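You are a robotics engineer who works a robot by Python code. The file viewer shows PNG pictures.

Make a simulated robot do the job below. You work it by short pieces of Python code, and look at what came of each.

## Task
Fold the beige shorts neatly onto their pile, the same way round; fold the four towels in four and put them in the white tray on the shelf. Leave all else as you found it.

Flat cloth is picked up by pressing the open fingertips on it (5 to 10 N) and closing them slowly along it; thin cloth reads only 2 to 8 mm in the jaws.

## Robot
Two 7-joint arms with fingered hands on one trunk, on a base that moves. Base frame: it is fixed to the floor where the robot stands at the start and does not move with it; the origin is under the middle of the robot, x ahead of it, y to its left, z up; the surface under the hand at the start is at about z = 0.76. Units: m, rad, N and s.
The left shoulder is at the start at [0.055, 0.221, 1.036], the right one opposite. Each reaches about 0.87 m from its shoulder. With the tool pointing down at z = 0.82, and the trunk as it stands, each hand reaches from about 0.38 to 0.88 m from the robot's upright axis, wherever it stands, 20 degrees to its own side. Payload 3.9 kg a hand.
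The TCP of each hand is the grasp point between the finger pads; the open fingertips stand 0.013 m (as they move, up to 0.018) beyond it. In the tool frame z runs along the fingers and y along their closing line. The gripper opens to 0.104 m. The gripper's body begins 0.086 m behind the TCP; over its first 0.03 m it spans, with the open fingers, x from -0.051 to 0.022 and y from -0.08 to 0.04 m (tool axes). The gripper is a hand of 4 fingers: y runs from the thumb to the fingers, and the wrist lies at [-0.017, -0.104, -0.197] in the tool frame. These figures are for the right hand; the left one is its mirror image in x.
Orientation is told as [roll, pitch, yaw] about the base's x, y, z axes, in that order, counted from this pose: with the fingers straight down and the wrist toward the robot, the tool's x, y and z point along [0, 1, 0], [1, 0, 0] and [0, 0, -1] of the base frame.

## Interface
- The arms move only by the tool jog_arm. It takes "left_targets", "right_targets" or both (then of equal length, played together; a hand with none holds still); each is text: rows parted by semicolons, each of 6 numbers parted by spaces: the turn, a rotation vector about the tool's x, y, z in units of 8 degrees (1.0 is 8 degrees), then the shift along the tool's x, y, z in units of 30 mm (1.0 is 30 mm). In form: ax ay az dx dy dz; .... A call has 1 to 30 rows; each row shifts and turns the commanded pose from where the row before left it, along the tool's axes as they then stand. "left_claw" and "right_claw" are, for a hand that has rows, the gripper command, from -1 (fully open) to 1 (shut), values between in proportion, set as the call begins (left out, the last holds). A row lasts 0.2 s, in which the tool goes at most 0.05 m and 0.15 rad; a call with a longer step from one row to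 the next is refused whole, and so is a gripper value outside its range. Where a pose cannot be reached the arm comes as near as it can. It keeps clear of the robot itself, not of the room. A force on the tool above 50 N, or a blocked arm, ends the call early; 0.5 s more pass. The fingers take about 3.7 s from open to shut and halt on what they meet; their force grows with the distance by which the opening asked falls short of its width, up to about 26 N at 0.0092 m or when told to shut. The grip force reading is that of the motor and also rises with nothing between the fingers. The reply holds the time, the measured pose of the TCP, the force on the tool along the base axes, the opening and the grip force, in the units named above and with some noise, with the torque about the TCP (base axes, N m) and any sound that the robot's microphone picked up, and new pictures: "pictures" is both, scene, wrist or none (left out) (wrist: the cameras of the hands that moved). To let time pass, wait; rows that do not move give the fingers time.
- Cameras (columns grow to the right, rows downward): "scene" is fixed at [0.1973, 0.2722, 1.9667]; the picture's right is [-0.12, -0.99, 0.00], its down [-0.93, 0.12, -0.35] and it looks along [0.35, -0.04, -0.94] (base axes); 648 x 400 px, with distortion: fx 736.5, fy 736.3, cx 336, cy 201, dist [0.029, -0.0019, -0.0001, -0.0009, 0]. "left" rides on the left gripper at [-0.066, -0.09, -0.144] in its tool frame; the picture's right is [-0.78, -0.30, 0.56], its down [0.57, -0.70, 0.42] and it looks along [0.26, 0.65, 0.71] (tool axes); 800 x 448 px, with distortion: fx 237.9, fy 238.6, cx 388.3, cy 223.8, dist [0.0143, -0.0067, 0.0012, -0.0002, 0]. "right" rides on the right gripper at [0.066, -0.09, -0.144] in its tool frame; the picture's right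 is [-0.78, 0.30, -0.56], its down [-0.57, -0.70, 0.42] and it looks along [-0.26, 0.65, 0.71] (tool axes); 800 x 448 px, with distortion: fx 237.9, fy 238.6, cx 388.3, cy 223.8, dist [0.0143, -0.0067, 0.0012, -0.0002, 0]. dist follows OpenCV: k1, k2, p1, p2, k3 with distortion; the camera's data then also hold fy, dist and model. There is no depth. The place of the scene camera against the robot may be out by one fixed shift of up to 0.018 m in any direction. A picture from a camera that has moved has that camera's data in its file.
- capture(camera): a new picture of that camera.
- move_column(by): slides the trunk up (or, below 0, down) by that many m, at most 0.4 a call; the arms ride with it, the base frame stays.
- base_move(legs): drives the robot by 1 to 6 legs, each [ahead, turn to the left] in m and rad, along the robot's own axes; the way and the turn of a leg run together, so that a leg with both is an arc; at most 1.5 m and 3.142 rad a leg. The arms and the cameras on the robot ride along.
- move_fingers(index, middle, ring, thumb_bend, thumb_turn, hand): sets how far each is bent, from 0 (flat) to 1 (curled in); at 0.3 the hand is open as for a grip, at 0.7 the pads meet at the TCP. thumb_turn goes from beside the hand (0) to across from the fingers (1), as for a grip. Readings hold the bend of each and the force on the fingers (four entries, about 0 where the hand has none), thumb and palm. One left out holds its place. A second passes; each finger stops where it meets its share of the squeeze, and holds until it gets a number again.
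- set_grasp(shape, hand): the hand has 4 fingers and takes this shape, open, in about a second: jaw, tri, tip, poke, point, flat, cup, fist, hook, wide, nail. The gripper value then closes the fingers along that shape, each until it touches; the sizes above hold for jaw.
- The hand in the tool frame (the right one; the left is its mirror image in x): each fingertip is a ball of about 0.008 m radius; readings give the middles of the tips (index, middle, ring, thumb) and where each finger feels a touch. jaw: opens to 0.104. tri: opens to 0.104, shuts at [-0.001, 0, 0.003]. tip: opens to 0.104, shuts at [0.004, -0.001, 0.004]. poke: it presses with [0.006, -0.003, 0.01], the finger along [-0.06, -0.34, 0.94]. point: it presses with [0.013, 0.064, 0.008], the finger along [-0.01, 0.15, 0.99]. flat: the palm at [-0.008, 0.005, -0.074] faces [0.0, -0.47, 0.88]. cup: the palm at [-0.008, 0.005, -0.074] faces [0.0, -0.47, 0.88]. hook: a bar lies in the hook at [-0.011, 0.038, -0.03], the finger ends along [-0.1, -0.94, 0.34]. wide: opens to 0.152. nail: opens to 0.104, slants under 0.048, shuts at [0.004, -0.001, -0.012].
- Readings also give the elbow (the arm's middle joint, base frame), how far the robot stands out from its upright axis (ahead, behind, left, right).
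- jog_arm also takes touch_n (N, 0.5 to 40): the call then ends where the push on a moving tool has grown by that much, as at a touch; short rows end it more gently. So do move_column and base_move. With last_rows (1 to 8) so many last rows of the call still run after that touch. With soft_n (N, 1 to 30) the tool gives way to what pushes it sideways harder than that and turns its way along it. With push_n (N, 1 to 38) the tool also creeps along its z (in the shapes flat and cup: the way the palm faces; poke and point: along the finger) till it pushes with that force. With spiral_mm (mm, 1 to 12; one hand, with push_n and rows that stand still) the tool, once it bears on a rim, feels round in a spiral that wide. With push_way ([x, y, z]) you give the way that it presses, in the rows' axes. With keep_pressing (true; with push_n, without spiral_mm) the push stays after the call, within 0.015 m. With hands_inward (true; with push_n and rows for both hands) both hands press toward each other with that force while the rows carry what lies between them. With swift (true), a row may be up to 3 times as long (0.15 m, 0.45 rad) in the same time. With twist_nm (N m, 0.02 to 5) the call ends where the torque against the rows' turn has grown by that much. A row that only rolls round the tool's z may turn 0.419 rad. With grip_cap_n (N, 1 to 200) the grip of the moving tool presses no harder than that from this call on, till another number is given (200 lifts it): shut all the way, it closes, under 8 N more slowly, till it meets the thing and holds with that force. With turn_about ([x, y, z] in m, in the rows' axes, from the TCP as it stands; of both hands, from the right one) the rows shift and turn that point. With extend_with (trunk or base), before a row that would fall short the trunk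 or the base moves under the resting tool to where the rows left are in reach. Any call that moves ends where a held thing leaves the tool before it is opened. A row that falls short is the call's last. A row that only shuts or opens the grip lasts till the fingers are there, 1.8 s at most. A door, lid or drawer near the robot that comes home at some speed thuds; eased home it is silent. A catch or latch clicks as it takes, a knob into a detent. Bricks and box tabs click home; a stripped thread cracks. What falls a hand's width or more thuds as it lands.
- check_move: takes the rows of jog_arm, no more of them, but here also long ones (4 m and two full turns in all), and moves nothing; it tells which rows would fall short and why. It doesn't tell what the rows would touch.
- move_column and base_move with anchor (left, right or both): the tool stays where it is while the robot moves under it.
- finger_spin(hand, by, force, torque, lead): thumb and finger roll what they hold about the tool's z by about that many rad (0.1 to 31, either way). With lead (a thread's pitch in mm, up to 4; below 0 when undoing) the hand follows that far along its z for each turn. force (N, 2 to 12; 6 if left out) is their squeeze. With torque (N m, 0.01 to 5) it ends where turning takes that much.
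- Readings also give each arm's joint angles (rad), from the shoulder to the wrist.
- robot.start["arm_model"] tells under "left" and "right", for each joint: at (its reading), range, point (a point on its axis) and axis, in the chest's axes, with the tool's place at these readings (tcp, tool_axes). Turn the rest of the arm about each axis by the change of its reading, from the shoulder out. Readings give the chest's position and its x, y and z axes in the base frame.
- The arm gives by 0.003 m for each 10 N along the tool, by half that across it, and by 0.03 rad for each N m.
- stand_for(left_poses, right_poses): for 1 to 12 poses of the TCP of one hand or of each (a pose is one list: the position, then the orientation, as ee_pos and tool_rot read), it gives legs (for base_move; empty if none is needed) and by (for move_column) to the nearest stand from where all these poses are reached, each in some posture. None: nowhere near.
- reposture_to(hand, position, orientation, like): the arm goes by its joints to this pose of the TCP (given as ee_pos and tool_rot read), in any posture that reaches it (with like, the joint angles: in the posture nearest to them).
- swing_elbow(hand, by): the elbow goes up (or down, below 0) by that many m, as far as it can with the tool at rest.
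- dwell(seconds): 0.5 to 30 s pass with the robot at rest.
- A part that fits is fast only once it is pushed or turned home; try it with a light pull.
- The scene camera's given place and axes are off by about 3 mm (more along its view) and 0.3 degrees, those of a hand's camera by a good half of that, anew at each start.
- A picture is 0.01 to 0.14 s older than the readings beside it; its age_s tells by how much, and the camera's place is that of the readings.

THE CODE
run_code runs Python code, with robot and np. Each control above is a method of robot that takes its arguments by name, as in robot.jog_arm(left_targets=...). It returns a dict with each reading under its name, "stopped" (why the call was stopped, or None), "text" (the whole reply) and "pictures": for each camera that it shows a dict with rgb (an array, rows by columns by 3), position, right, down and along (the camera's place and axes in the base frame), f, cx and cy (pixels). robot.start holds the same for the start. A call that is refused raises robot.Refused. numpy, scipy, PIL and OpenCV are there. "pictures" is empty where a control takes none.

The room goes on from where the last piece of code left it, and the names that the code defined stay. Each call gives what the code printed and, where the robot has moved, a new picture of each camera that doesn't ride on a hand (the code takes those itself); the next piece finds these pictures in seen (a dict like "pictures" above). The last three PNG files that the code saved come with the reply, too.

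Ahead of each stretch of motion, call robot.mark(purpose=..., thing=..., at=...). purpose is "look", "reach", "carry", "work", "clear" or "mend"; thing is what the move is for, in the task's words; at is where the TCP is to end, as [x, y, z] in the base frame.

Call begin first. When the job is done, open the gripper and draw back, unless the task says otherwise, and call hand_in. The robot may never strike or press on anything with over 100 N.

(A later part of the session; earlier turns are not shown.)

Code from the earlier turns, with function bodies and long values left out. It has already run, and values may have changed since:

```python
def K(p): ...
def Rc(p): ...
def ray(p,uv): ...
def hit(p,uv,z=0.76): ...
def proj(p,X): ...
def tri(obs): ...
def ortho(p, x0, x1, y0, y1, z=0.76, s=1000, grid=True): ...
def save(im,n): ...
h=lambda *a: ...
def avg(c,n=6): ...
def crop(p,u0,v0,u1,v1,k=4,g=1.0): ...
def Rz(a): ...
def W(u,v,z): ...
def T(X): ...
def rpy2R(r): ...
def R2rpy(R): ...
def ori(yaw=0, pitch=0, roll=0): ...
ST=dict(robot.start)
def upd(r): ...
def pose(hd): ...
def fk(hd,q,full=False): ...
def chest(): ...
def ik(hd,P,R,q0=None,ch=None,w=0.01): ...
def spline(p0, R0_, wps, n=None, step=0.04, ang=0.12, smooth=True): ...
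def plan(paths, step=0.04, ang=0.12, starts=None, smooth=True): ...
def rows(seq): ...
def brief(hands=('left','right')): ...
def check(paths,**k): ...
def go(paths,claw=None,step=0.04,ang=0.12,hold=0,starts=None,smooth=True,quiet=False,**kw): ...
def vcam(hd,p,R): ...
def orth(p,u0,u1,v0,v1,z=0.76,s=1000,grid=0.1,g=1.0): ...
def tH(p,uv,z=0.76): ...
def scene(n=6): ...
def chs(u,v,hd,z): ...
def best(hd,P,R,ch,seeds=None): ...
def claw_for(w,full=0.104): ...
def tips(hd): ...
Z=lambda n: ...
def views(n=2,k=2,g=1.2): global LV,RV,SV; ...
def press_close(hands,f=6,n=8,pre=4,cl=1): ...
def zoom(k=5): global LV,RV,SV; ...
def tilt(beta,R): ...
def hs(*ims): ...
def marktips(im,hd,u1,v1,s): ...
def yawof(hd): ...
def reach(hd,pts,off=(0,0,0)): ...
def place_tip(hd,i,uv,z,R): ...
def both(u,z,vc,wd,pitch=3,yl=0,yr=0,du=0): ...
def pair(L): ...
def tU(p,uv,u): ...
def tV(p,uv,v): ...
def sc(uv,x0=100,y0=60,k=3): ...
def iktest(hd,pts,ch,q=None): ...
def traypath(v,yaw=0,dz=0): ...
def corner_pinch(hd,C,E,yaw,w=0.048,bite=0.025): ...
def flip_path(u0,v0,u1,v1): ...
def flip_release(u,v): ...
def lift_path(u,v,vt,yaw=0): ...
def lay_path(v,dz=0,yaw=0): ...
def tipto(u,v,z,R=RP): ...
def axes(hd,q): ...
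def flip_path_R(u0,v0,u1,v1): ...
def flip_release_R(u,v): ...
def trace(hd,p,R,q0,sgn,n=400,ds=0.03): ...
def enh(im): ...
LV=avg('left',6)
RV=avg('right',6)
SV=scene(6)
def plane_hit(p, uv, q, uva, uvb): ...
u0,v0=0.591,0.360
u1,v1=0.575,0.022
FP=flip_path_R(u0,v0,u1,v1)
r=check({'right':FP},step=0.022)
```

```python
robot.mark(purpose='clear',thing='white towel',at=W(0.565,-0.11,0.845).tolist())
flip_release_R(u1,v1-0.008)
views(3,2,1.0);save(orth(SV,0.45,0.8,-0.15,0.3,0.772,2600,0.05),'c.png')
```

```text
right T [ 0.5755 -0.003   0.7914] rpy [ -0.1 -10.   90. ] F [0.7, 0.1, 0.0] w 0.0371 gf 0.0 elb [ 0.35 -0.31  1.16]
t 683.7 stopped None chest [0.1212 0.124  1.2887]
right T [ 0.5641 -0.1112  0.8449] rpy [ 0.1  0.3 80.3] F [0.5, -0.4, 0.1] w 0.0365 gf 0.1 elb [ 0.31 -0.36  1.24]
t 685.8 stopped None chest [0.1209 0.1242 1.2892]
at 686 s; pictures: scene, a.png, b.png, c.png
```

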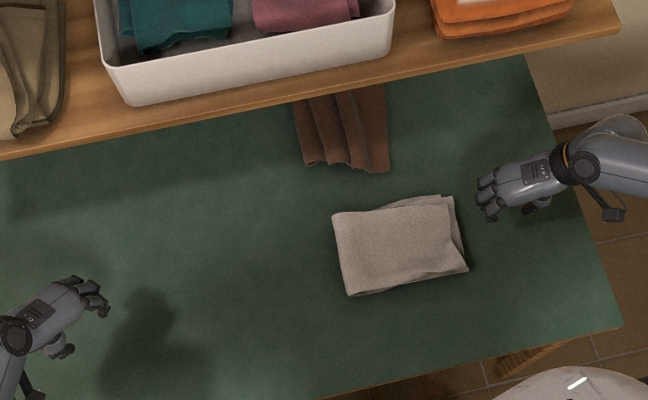

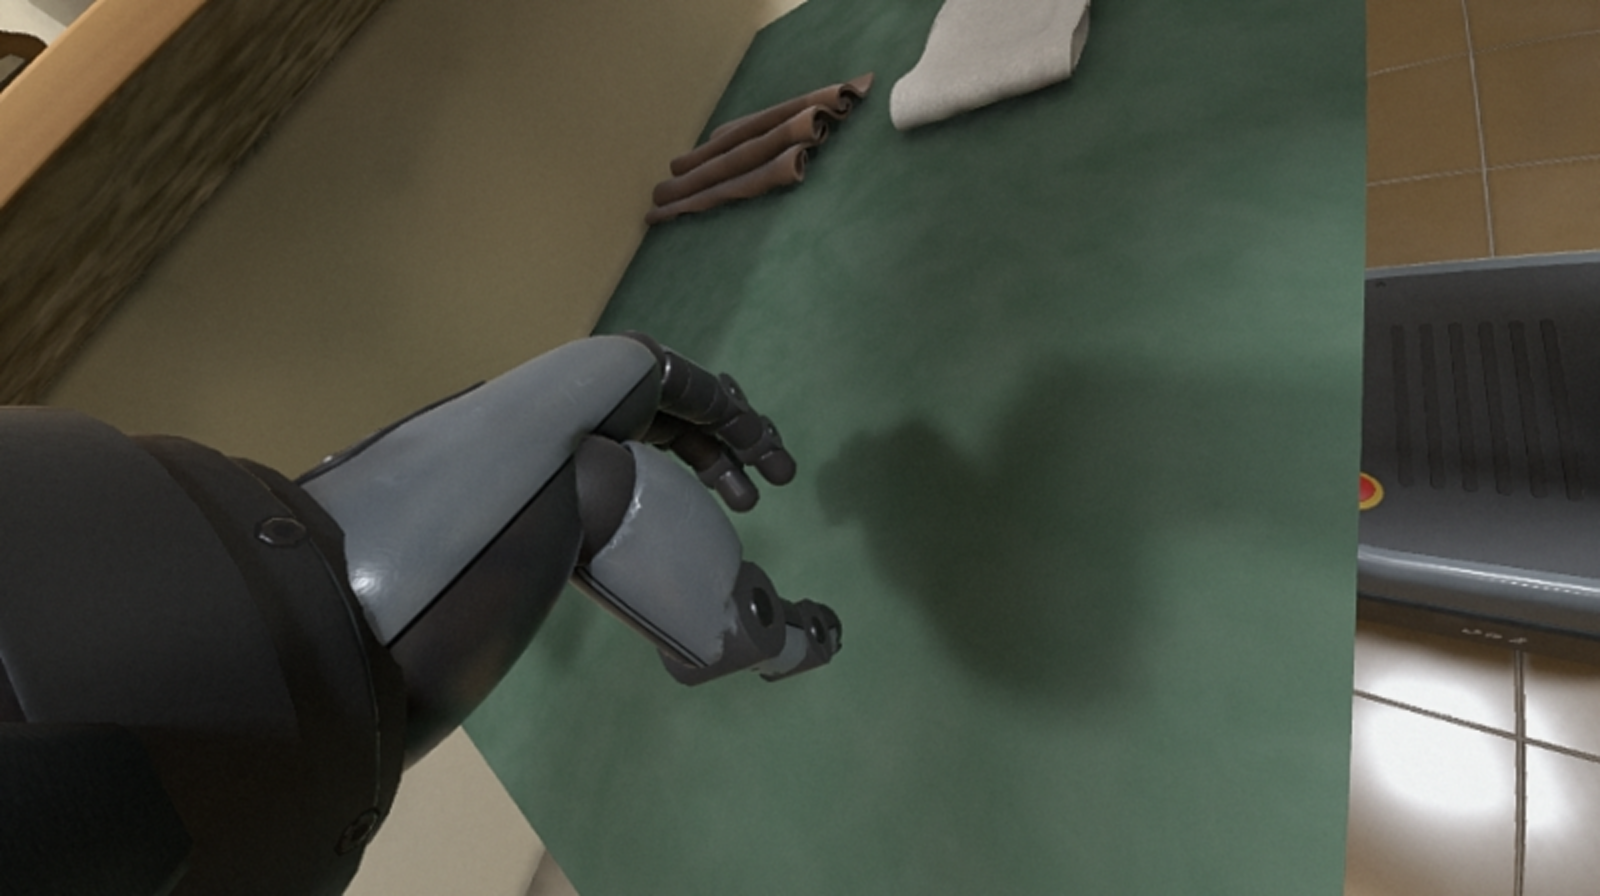

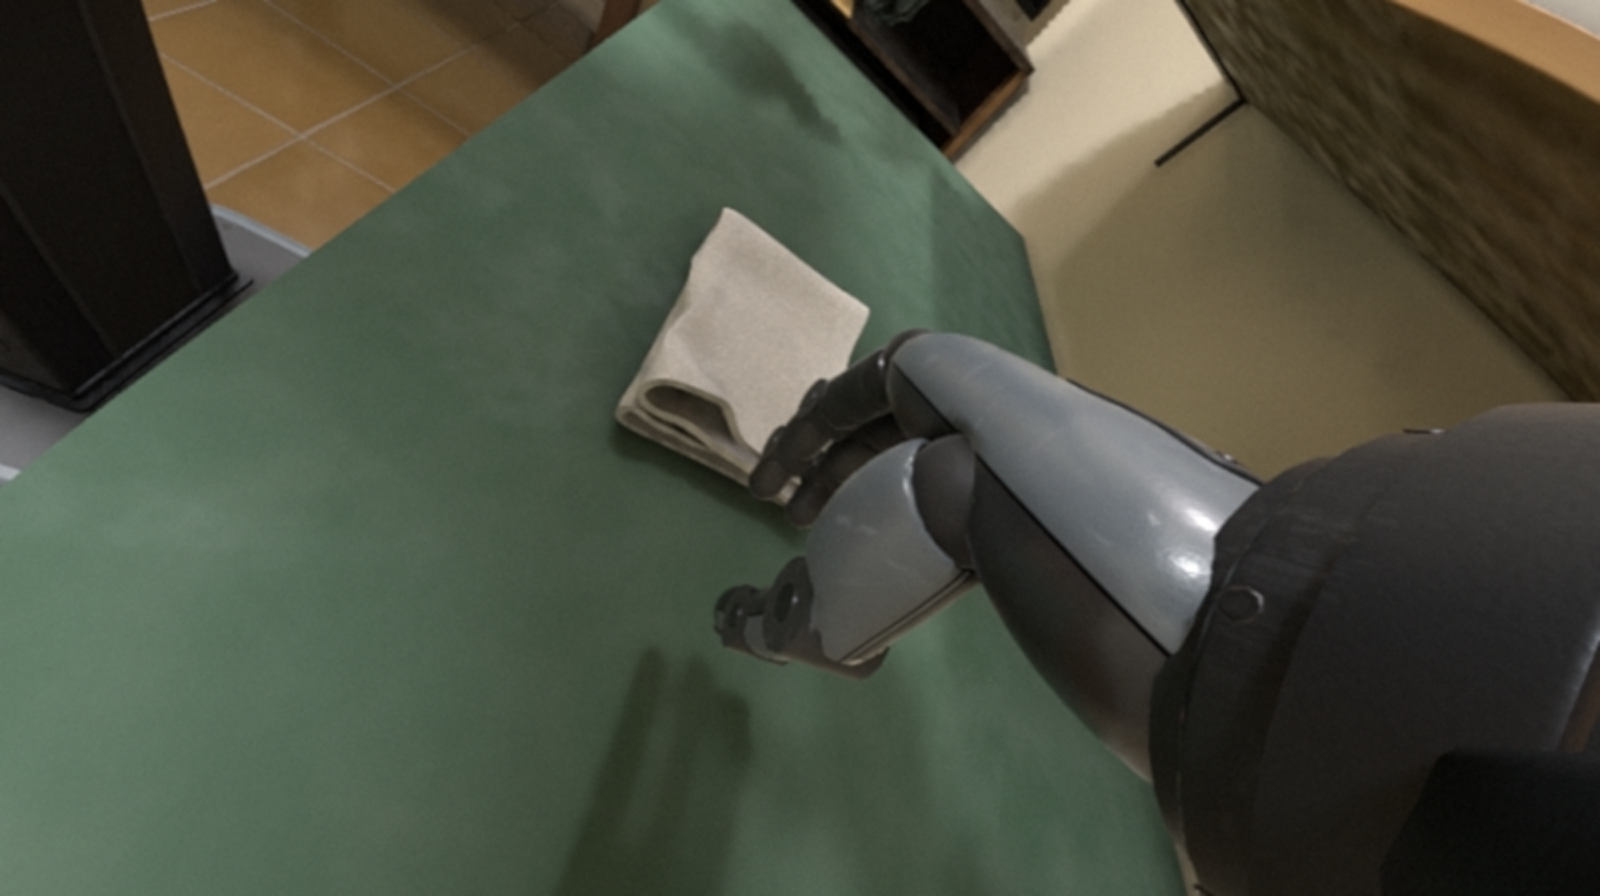

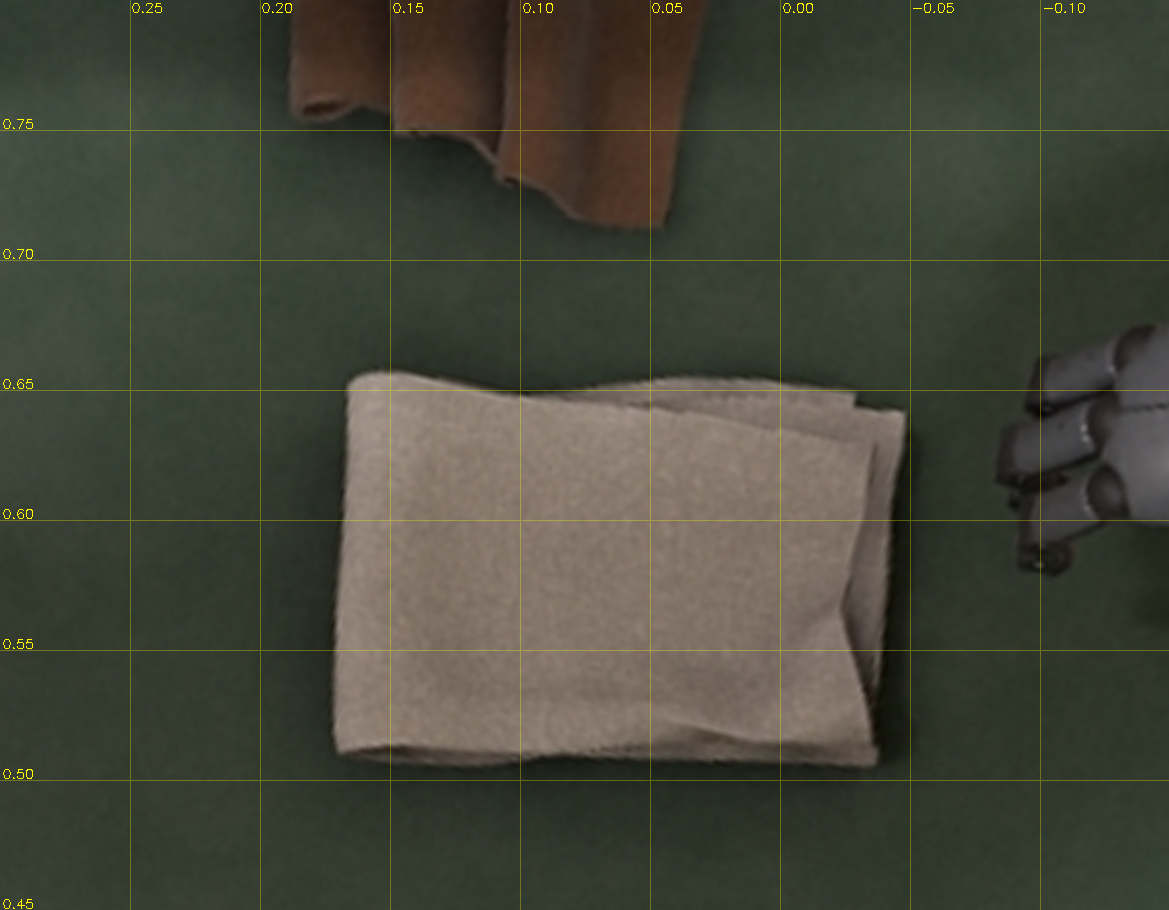

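```python
uc,vg=0.579,-0.015
PL=[(W(0.545,0.40,0.87),ori(-60,-2)),(W(0.57,0.14,0.85),ori(-82,-5)),(W(uc,vg+0.01,0.815),ori(-90,-7)),(W(uc,vg,0.797),ori(-90,-7))]
PR=[(W(0.56,-0.17,0.85),ori(68,0)),(W(0.555,-0.23,0.85),ori(55,0)),(W(0.555,-0.23,0.85),ori(55,0)),(W(0.555,-0.23,0.85),ori(55,0))]
r=check({'left':PL,'right':PR},step=0.04)
if 'every row' in r['text']:
    robot.mark(purpose='reach',thing='white towel',at=W(uc,vg,0.78).tolist())
    go({'left':PL,'right':PR},step=0.04,claw={'left':claw_for(0.061)})
    print(tips('left').round(3).tolist())
    views(2,2,1.0)
```

```text
16 rows: every row is in reach
left fingertips at the last pose, as now bent (base frame): [[0.571, 0.014, 0.789], [0.592, 0.017, 0.789], [0.613, 0.018, 0.793], [0.574, 0.081, 0.798]]
right fingertips at the last pose, as now bent (base frame): [[0.581, -0.141, 0.846], [0.598, -0.152, 0.846], [0.617, -0.161, 0.85], [0.564, -0.192, 0.847]]
left T [ 0.5798 -0.0146  0.7971] rpy [  0.    7.2 -90.1] F [0.1, 0.5, -0.2] w 0.0603 gf 0.2 elb [0.39 0.34 1.08]
right T [ 0.5556 -0.2291  0.8499] rpy [-0.  -0.1 54.7] F [0.9, -0.1, 0.1] w 0.0365 gf 0.0 elb [ 0.26 -0.38  1.29]
t 689.5 stopped None chest [0.121  0.1245 1.289 ]
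[[0.57, -0.051, 0.789], [0.591, -0.051, 0.789], [0.613, -0.054, 0.793], [0.58, 0.025, 0.799]]
at 690 s; pictures: scene, a.png, b.png
```

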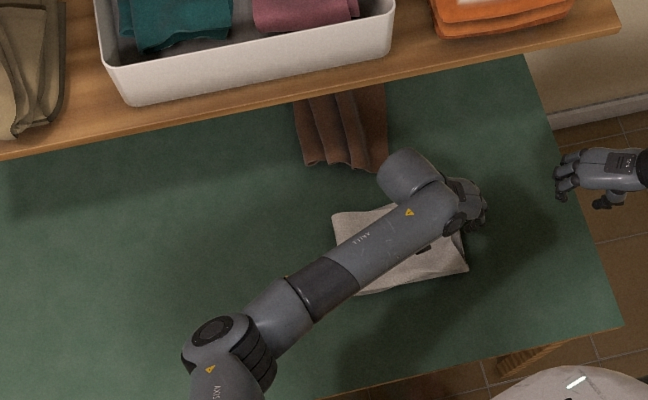

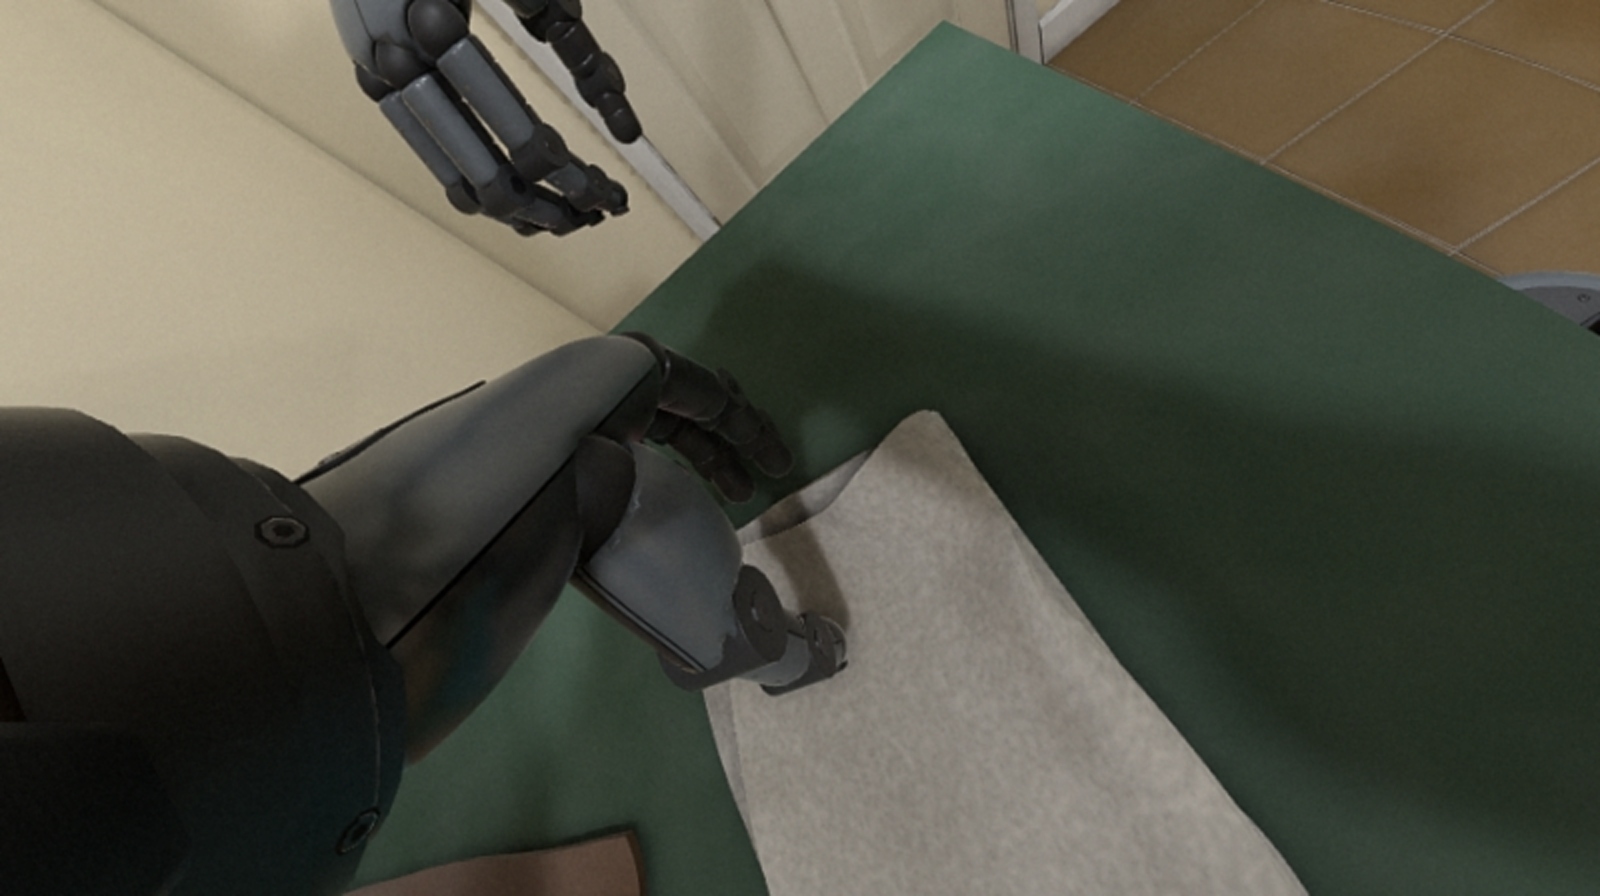

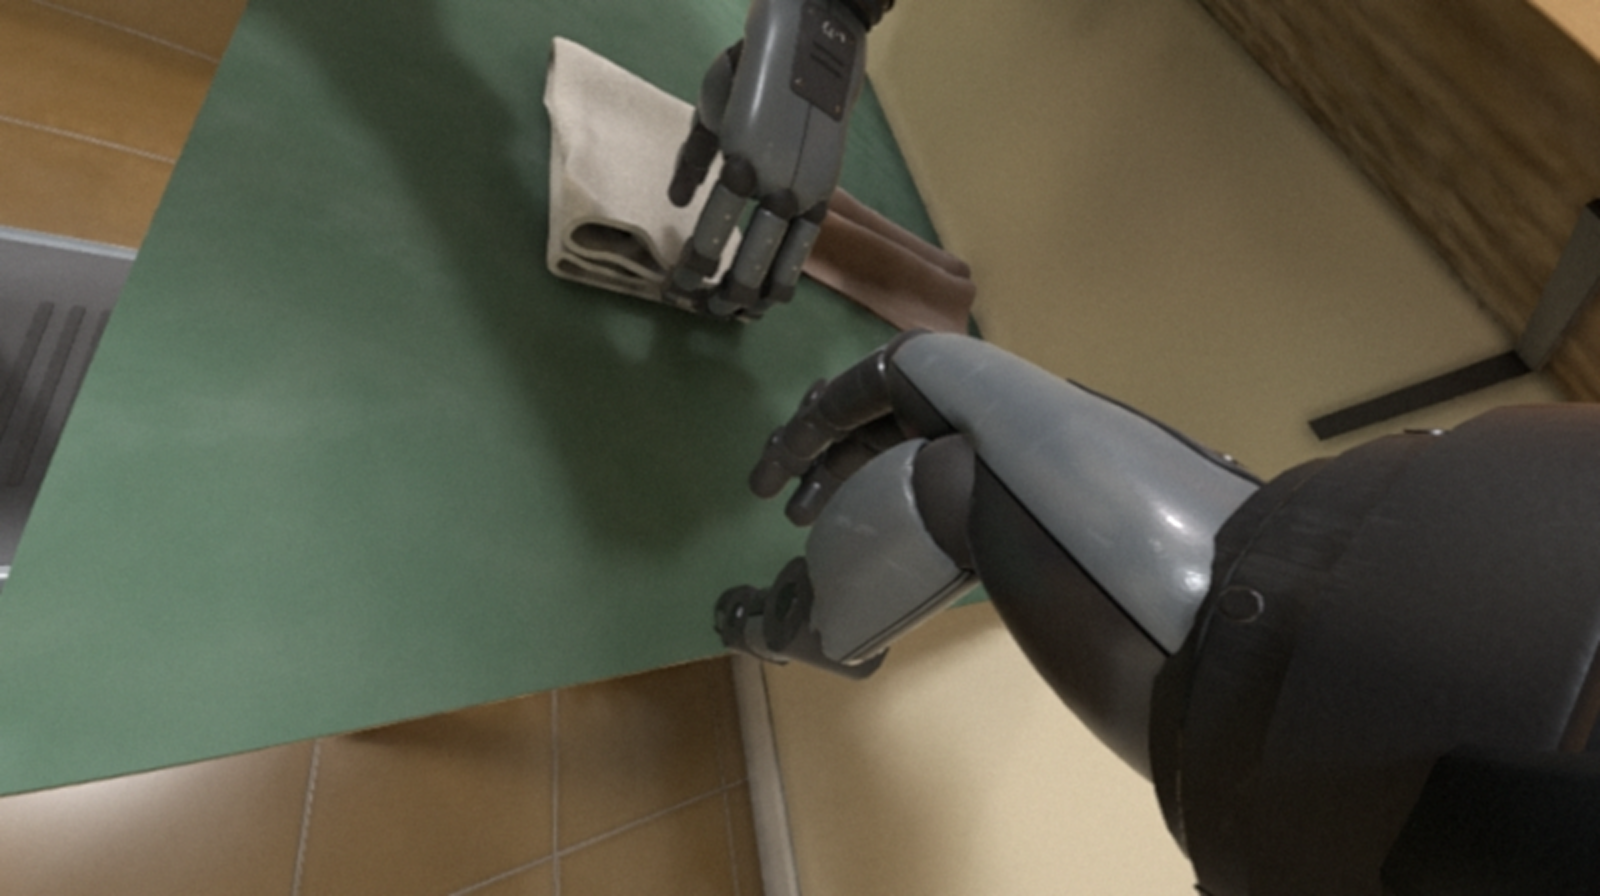

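```python
vg=-0.0175
go({'left':[(W(uc,vg,0.78),ori(-90,-7))]},step=0.012)
press_close(['left'],f=6,n=7,pre=4)
robot.mark(purpose='carry',thing='white towel',at=W(0.597,0.095,0.995).tolist())
go({'left':[(W(uc,vg+0.017,0.825),ori(-90,-5))]},step=0.015)
views(2,2,1.0);save(crop(RV,240,40,440,190,6,1.0),'c.png')
```

```text
left T [ 0.5796 -0.0179  0.7798] rpy [  0.    7.2 -90.1] F [0.0, 0.8, 0.1] w 0.0606 gf 0.1 elb [0.39 0.33 1.08]
t 690.4 stopped None chest [0.1213 0.1237 1.289 ]
left T [ 0.5791 -0.0173  0.7745] rpy [  0.1   7.2 -90.1] F [-0.4, 1.3, 6.1] w 0.06 gf 0.1 elb [0.39 0.33 1.08]
t 691.6 stopped None chest [0.1206 0.1241 1.2891]
left T [ 0.5795 -0.0136  0.774 ] rpy [  0.1   7.5 -89.9] F [-0.8, 7.9, 7.3] w 0.0 gf 26.2 elb [0.39 0.33 1.07]
t 695.8 stopped None chest [0.1204 0.1249 1.2891]
left [[0.574, -0.011, 0.772], [0.591, -0.01, 0.772], [0.609, -0.014, 0.775], [0.58, 0.013, 0.775]]
left T [ 0.5784 -0.0031  0.8238] rpy [  0.1   4.3 -89.8] F [0.0, 0.9, -1.1] w 0.0 gf 25.7 elb [0.39 0.37 1.08]
t 697.1 stopped None chest [0.1211 0.1238 1.2888]
at 697 s; pictures: scene, a.png, b.png, c.png
```

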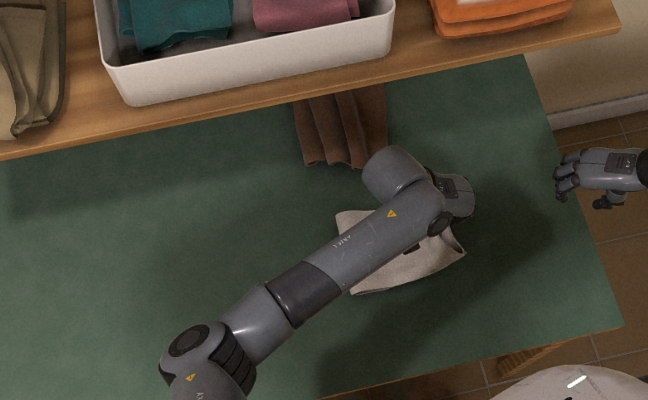

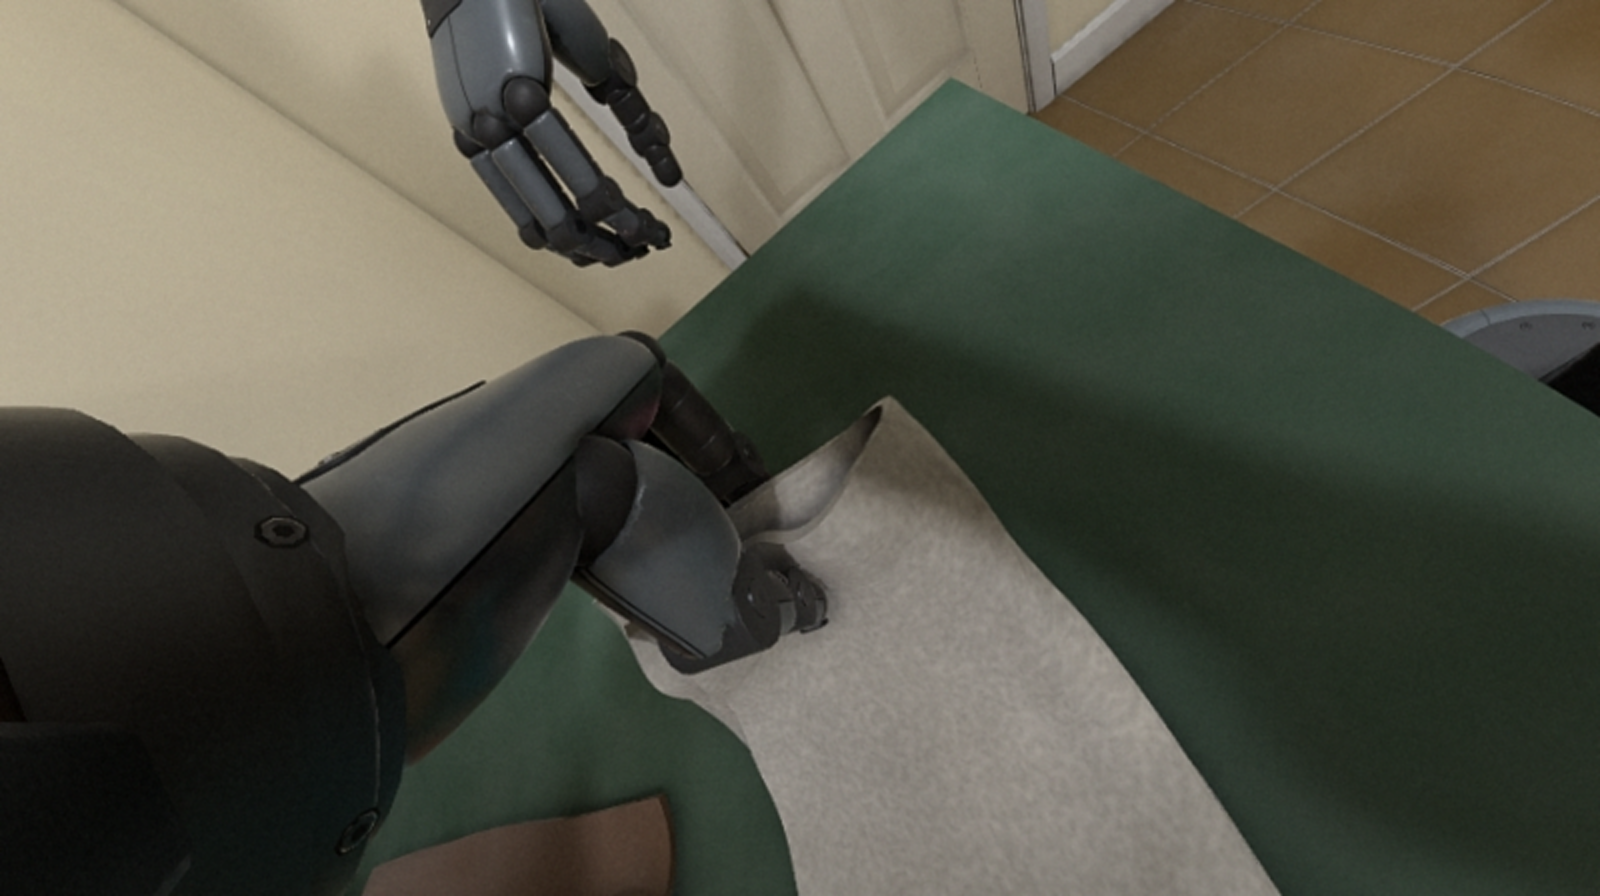

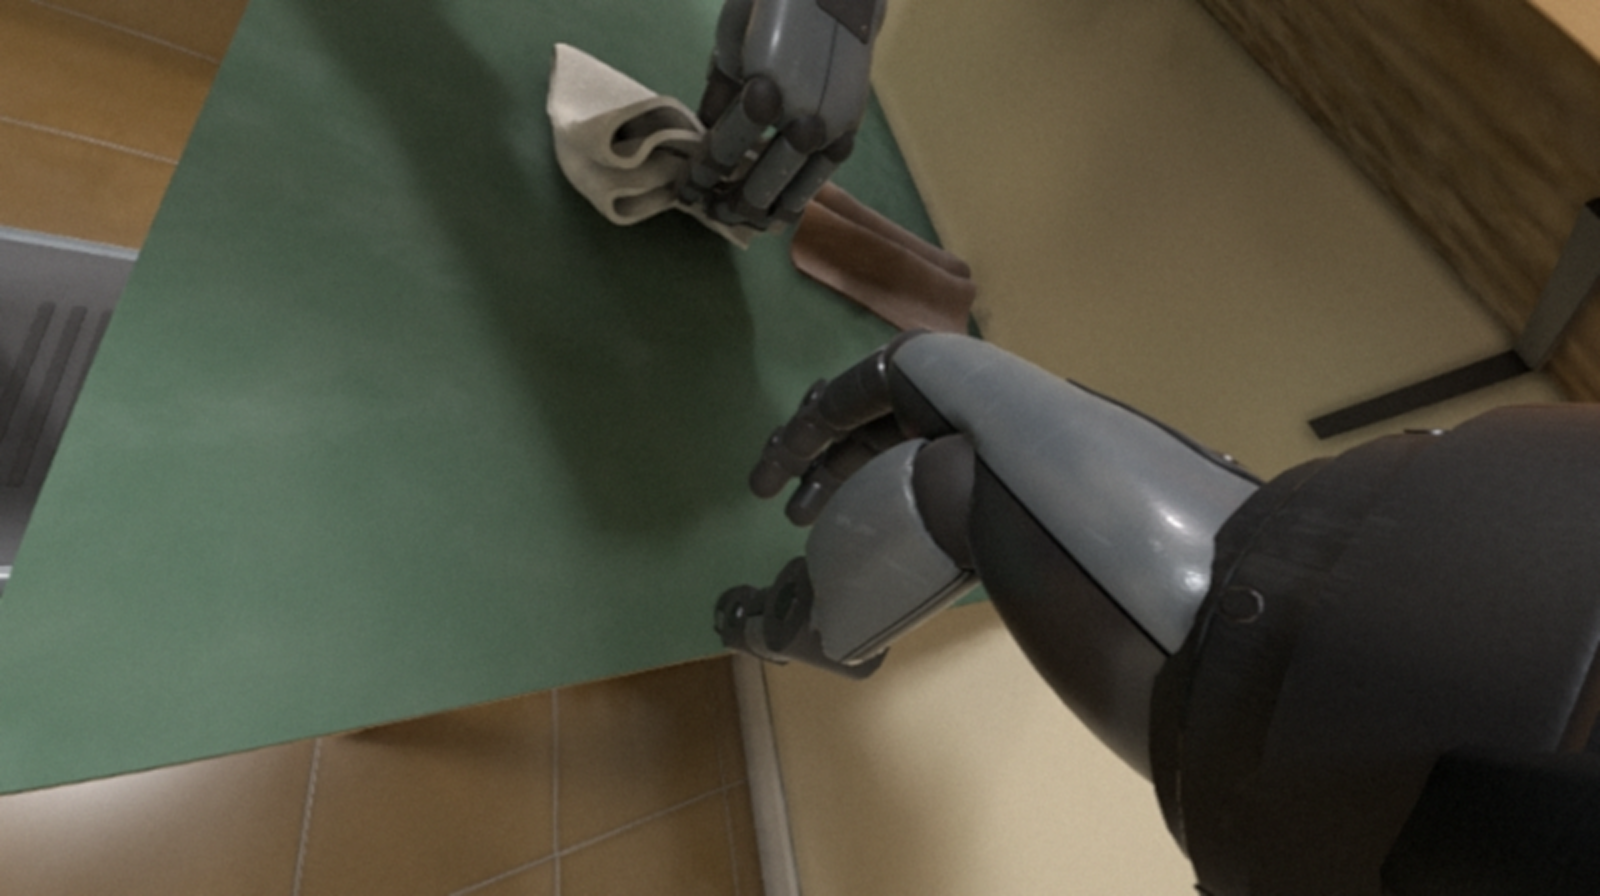

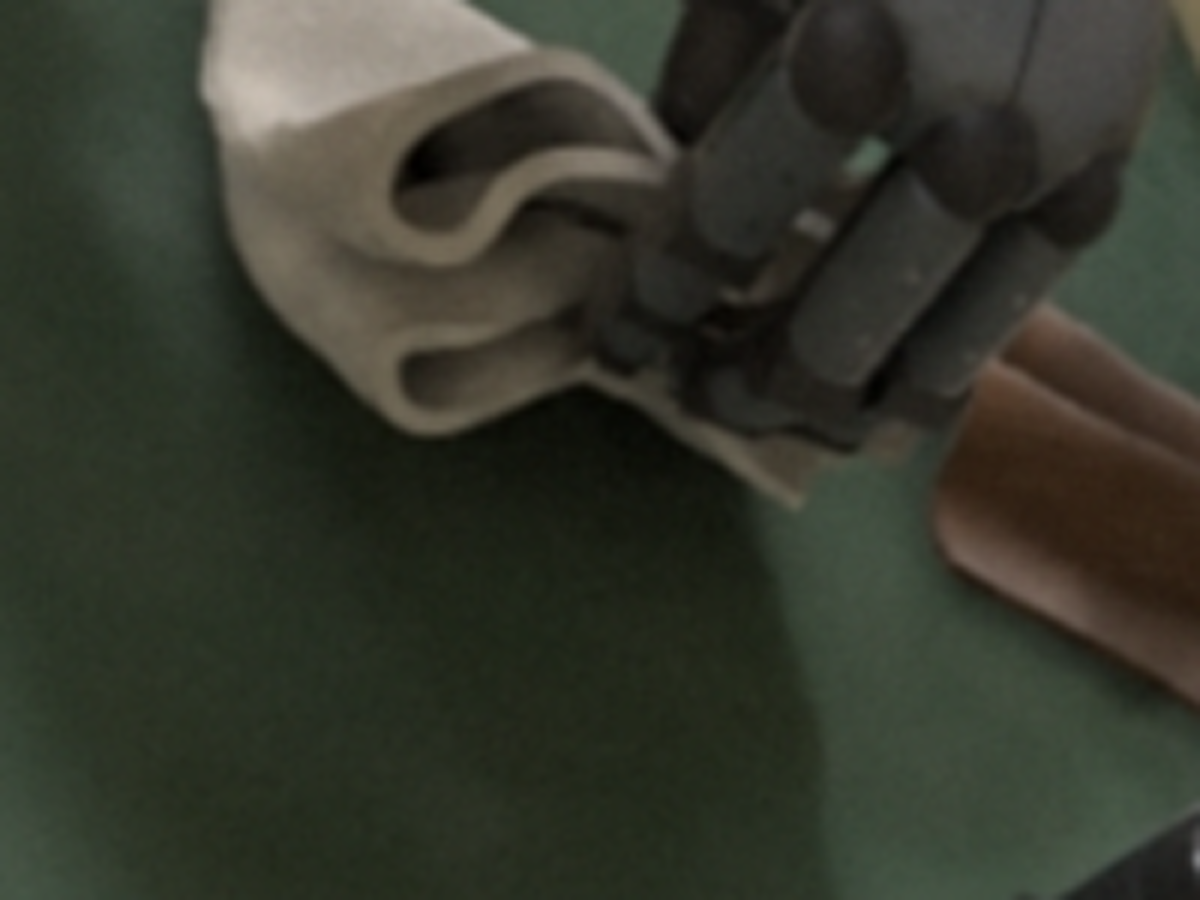

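```python
RV=avg('right',8);LV=avg('left',8)
save(enh(crop(RV,290,50,420,140,11,1.5)),'c.png');save(enh(crop(LV,270,180,470,370,6,1.4)),'a.png')
cr=(240+800/6-0.5,40+503/6-0.5)
for uv in [h(627,625),h(597,602),h(660,690)]:
    X,e=tri([(RV,cr),(LV,uv)]);print(T(X),e)
for z in (0.76,0.78,0.80): print(z,tH(RV,cr,z),tH(RV,(337,101.5),z),tH(RV,(311,112),z))
p,R=pose('left');tp=np.array(ST['left_fingertips'])@R.T+p
print(T(tp));print((proj(RV,tp)-[290,50])*11)
```

```text
[ 0.6366 -0.0071  0.8175] [0.021091232697135205, 0.021091232697135098]
[ 0.6329 -0.0157  0.8283] [0.025699208648624544, 0.02569920864862472]
[0.6492 0.0149 0.7977] [0.01713690061280368, 0.017136900612803863]
0.76 [0.6602 0.0503 0.76  ] [0.5969 0.0701 0.76  ] [0.5516 0.0258 0.76  ]
0.78 [0.6422 0.0232 0.78  ] [0.5843 0.0413 0.78  ] [0.5428 0.0008 0.78  ]
0.8 [ 0.6241 -0.0039  0.8   ] [0.5716 0.0124 0.8   ] [ 0.5341 -0.0242  0.8   ]
[[ 0.5712 -0.0015  0.8209]
 [ 0.589  -0.0012  0.8206]
 [ 0.6074 -0.003   0.8245]
 [ 0.5794  0.0206  0.8226]]
[[605.574  505.7508]
 [743.6869 565.2011]
 [897.5311 607.2267]
 [648.6054 387.2512]]
at 697 s; pictures: c.png, a.png
```

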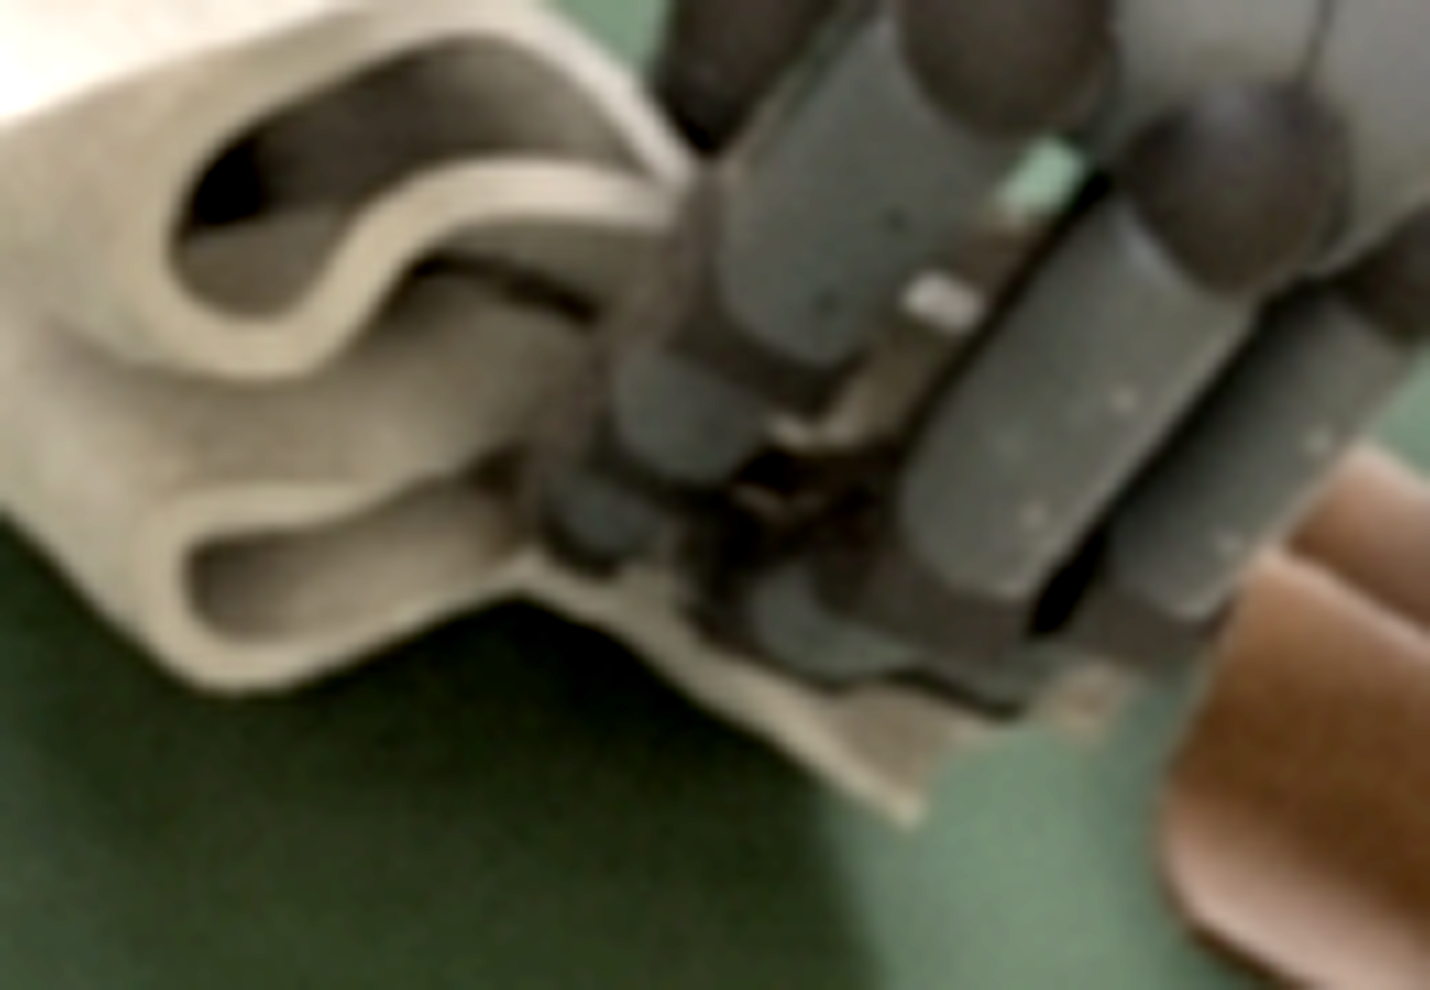

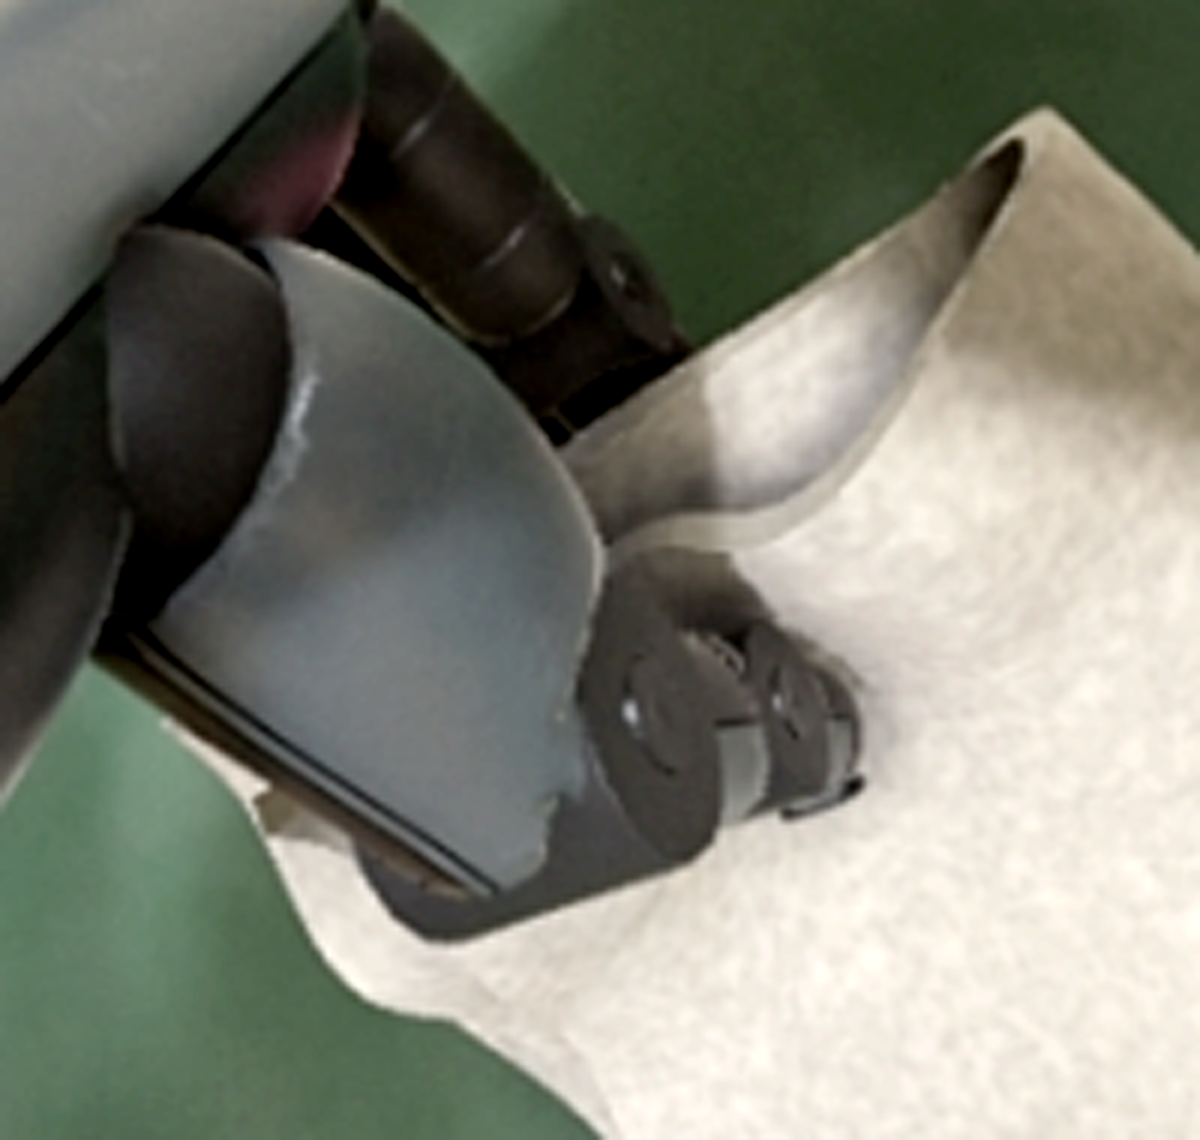

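```python
go({'left':[(W(uc,vg+0.05,0.90),ori(-88,0)),(W(0.597,0.095,0.995),ori(-76,8))]},step=0.022)
views(3,2,1.0);save(crop(SV,100,0,560,340,3,1.0),'c.png')
```

```text
left T [0.5977 0.0947 0.994 ] rpy [ -0.2  -8.  -76. ] F [0.1, 1.0, -1.0] w 0.0 gf 25.9 elb [0.36 0.49 1.09]
t 700.0 stopped None chest [0.1212 0.1234 1.2888]
at 701 s; pictures: scene, a.png, b.png, c.png
```

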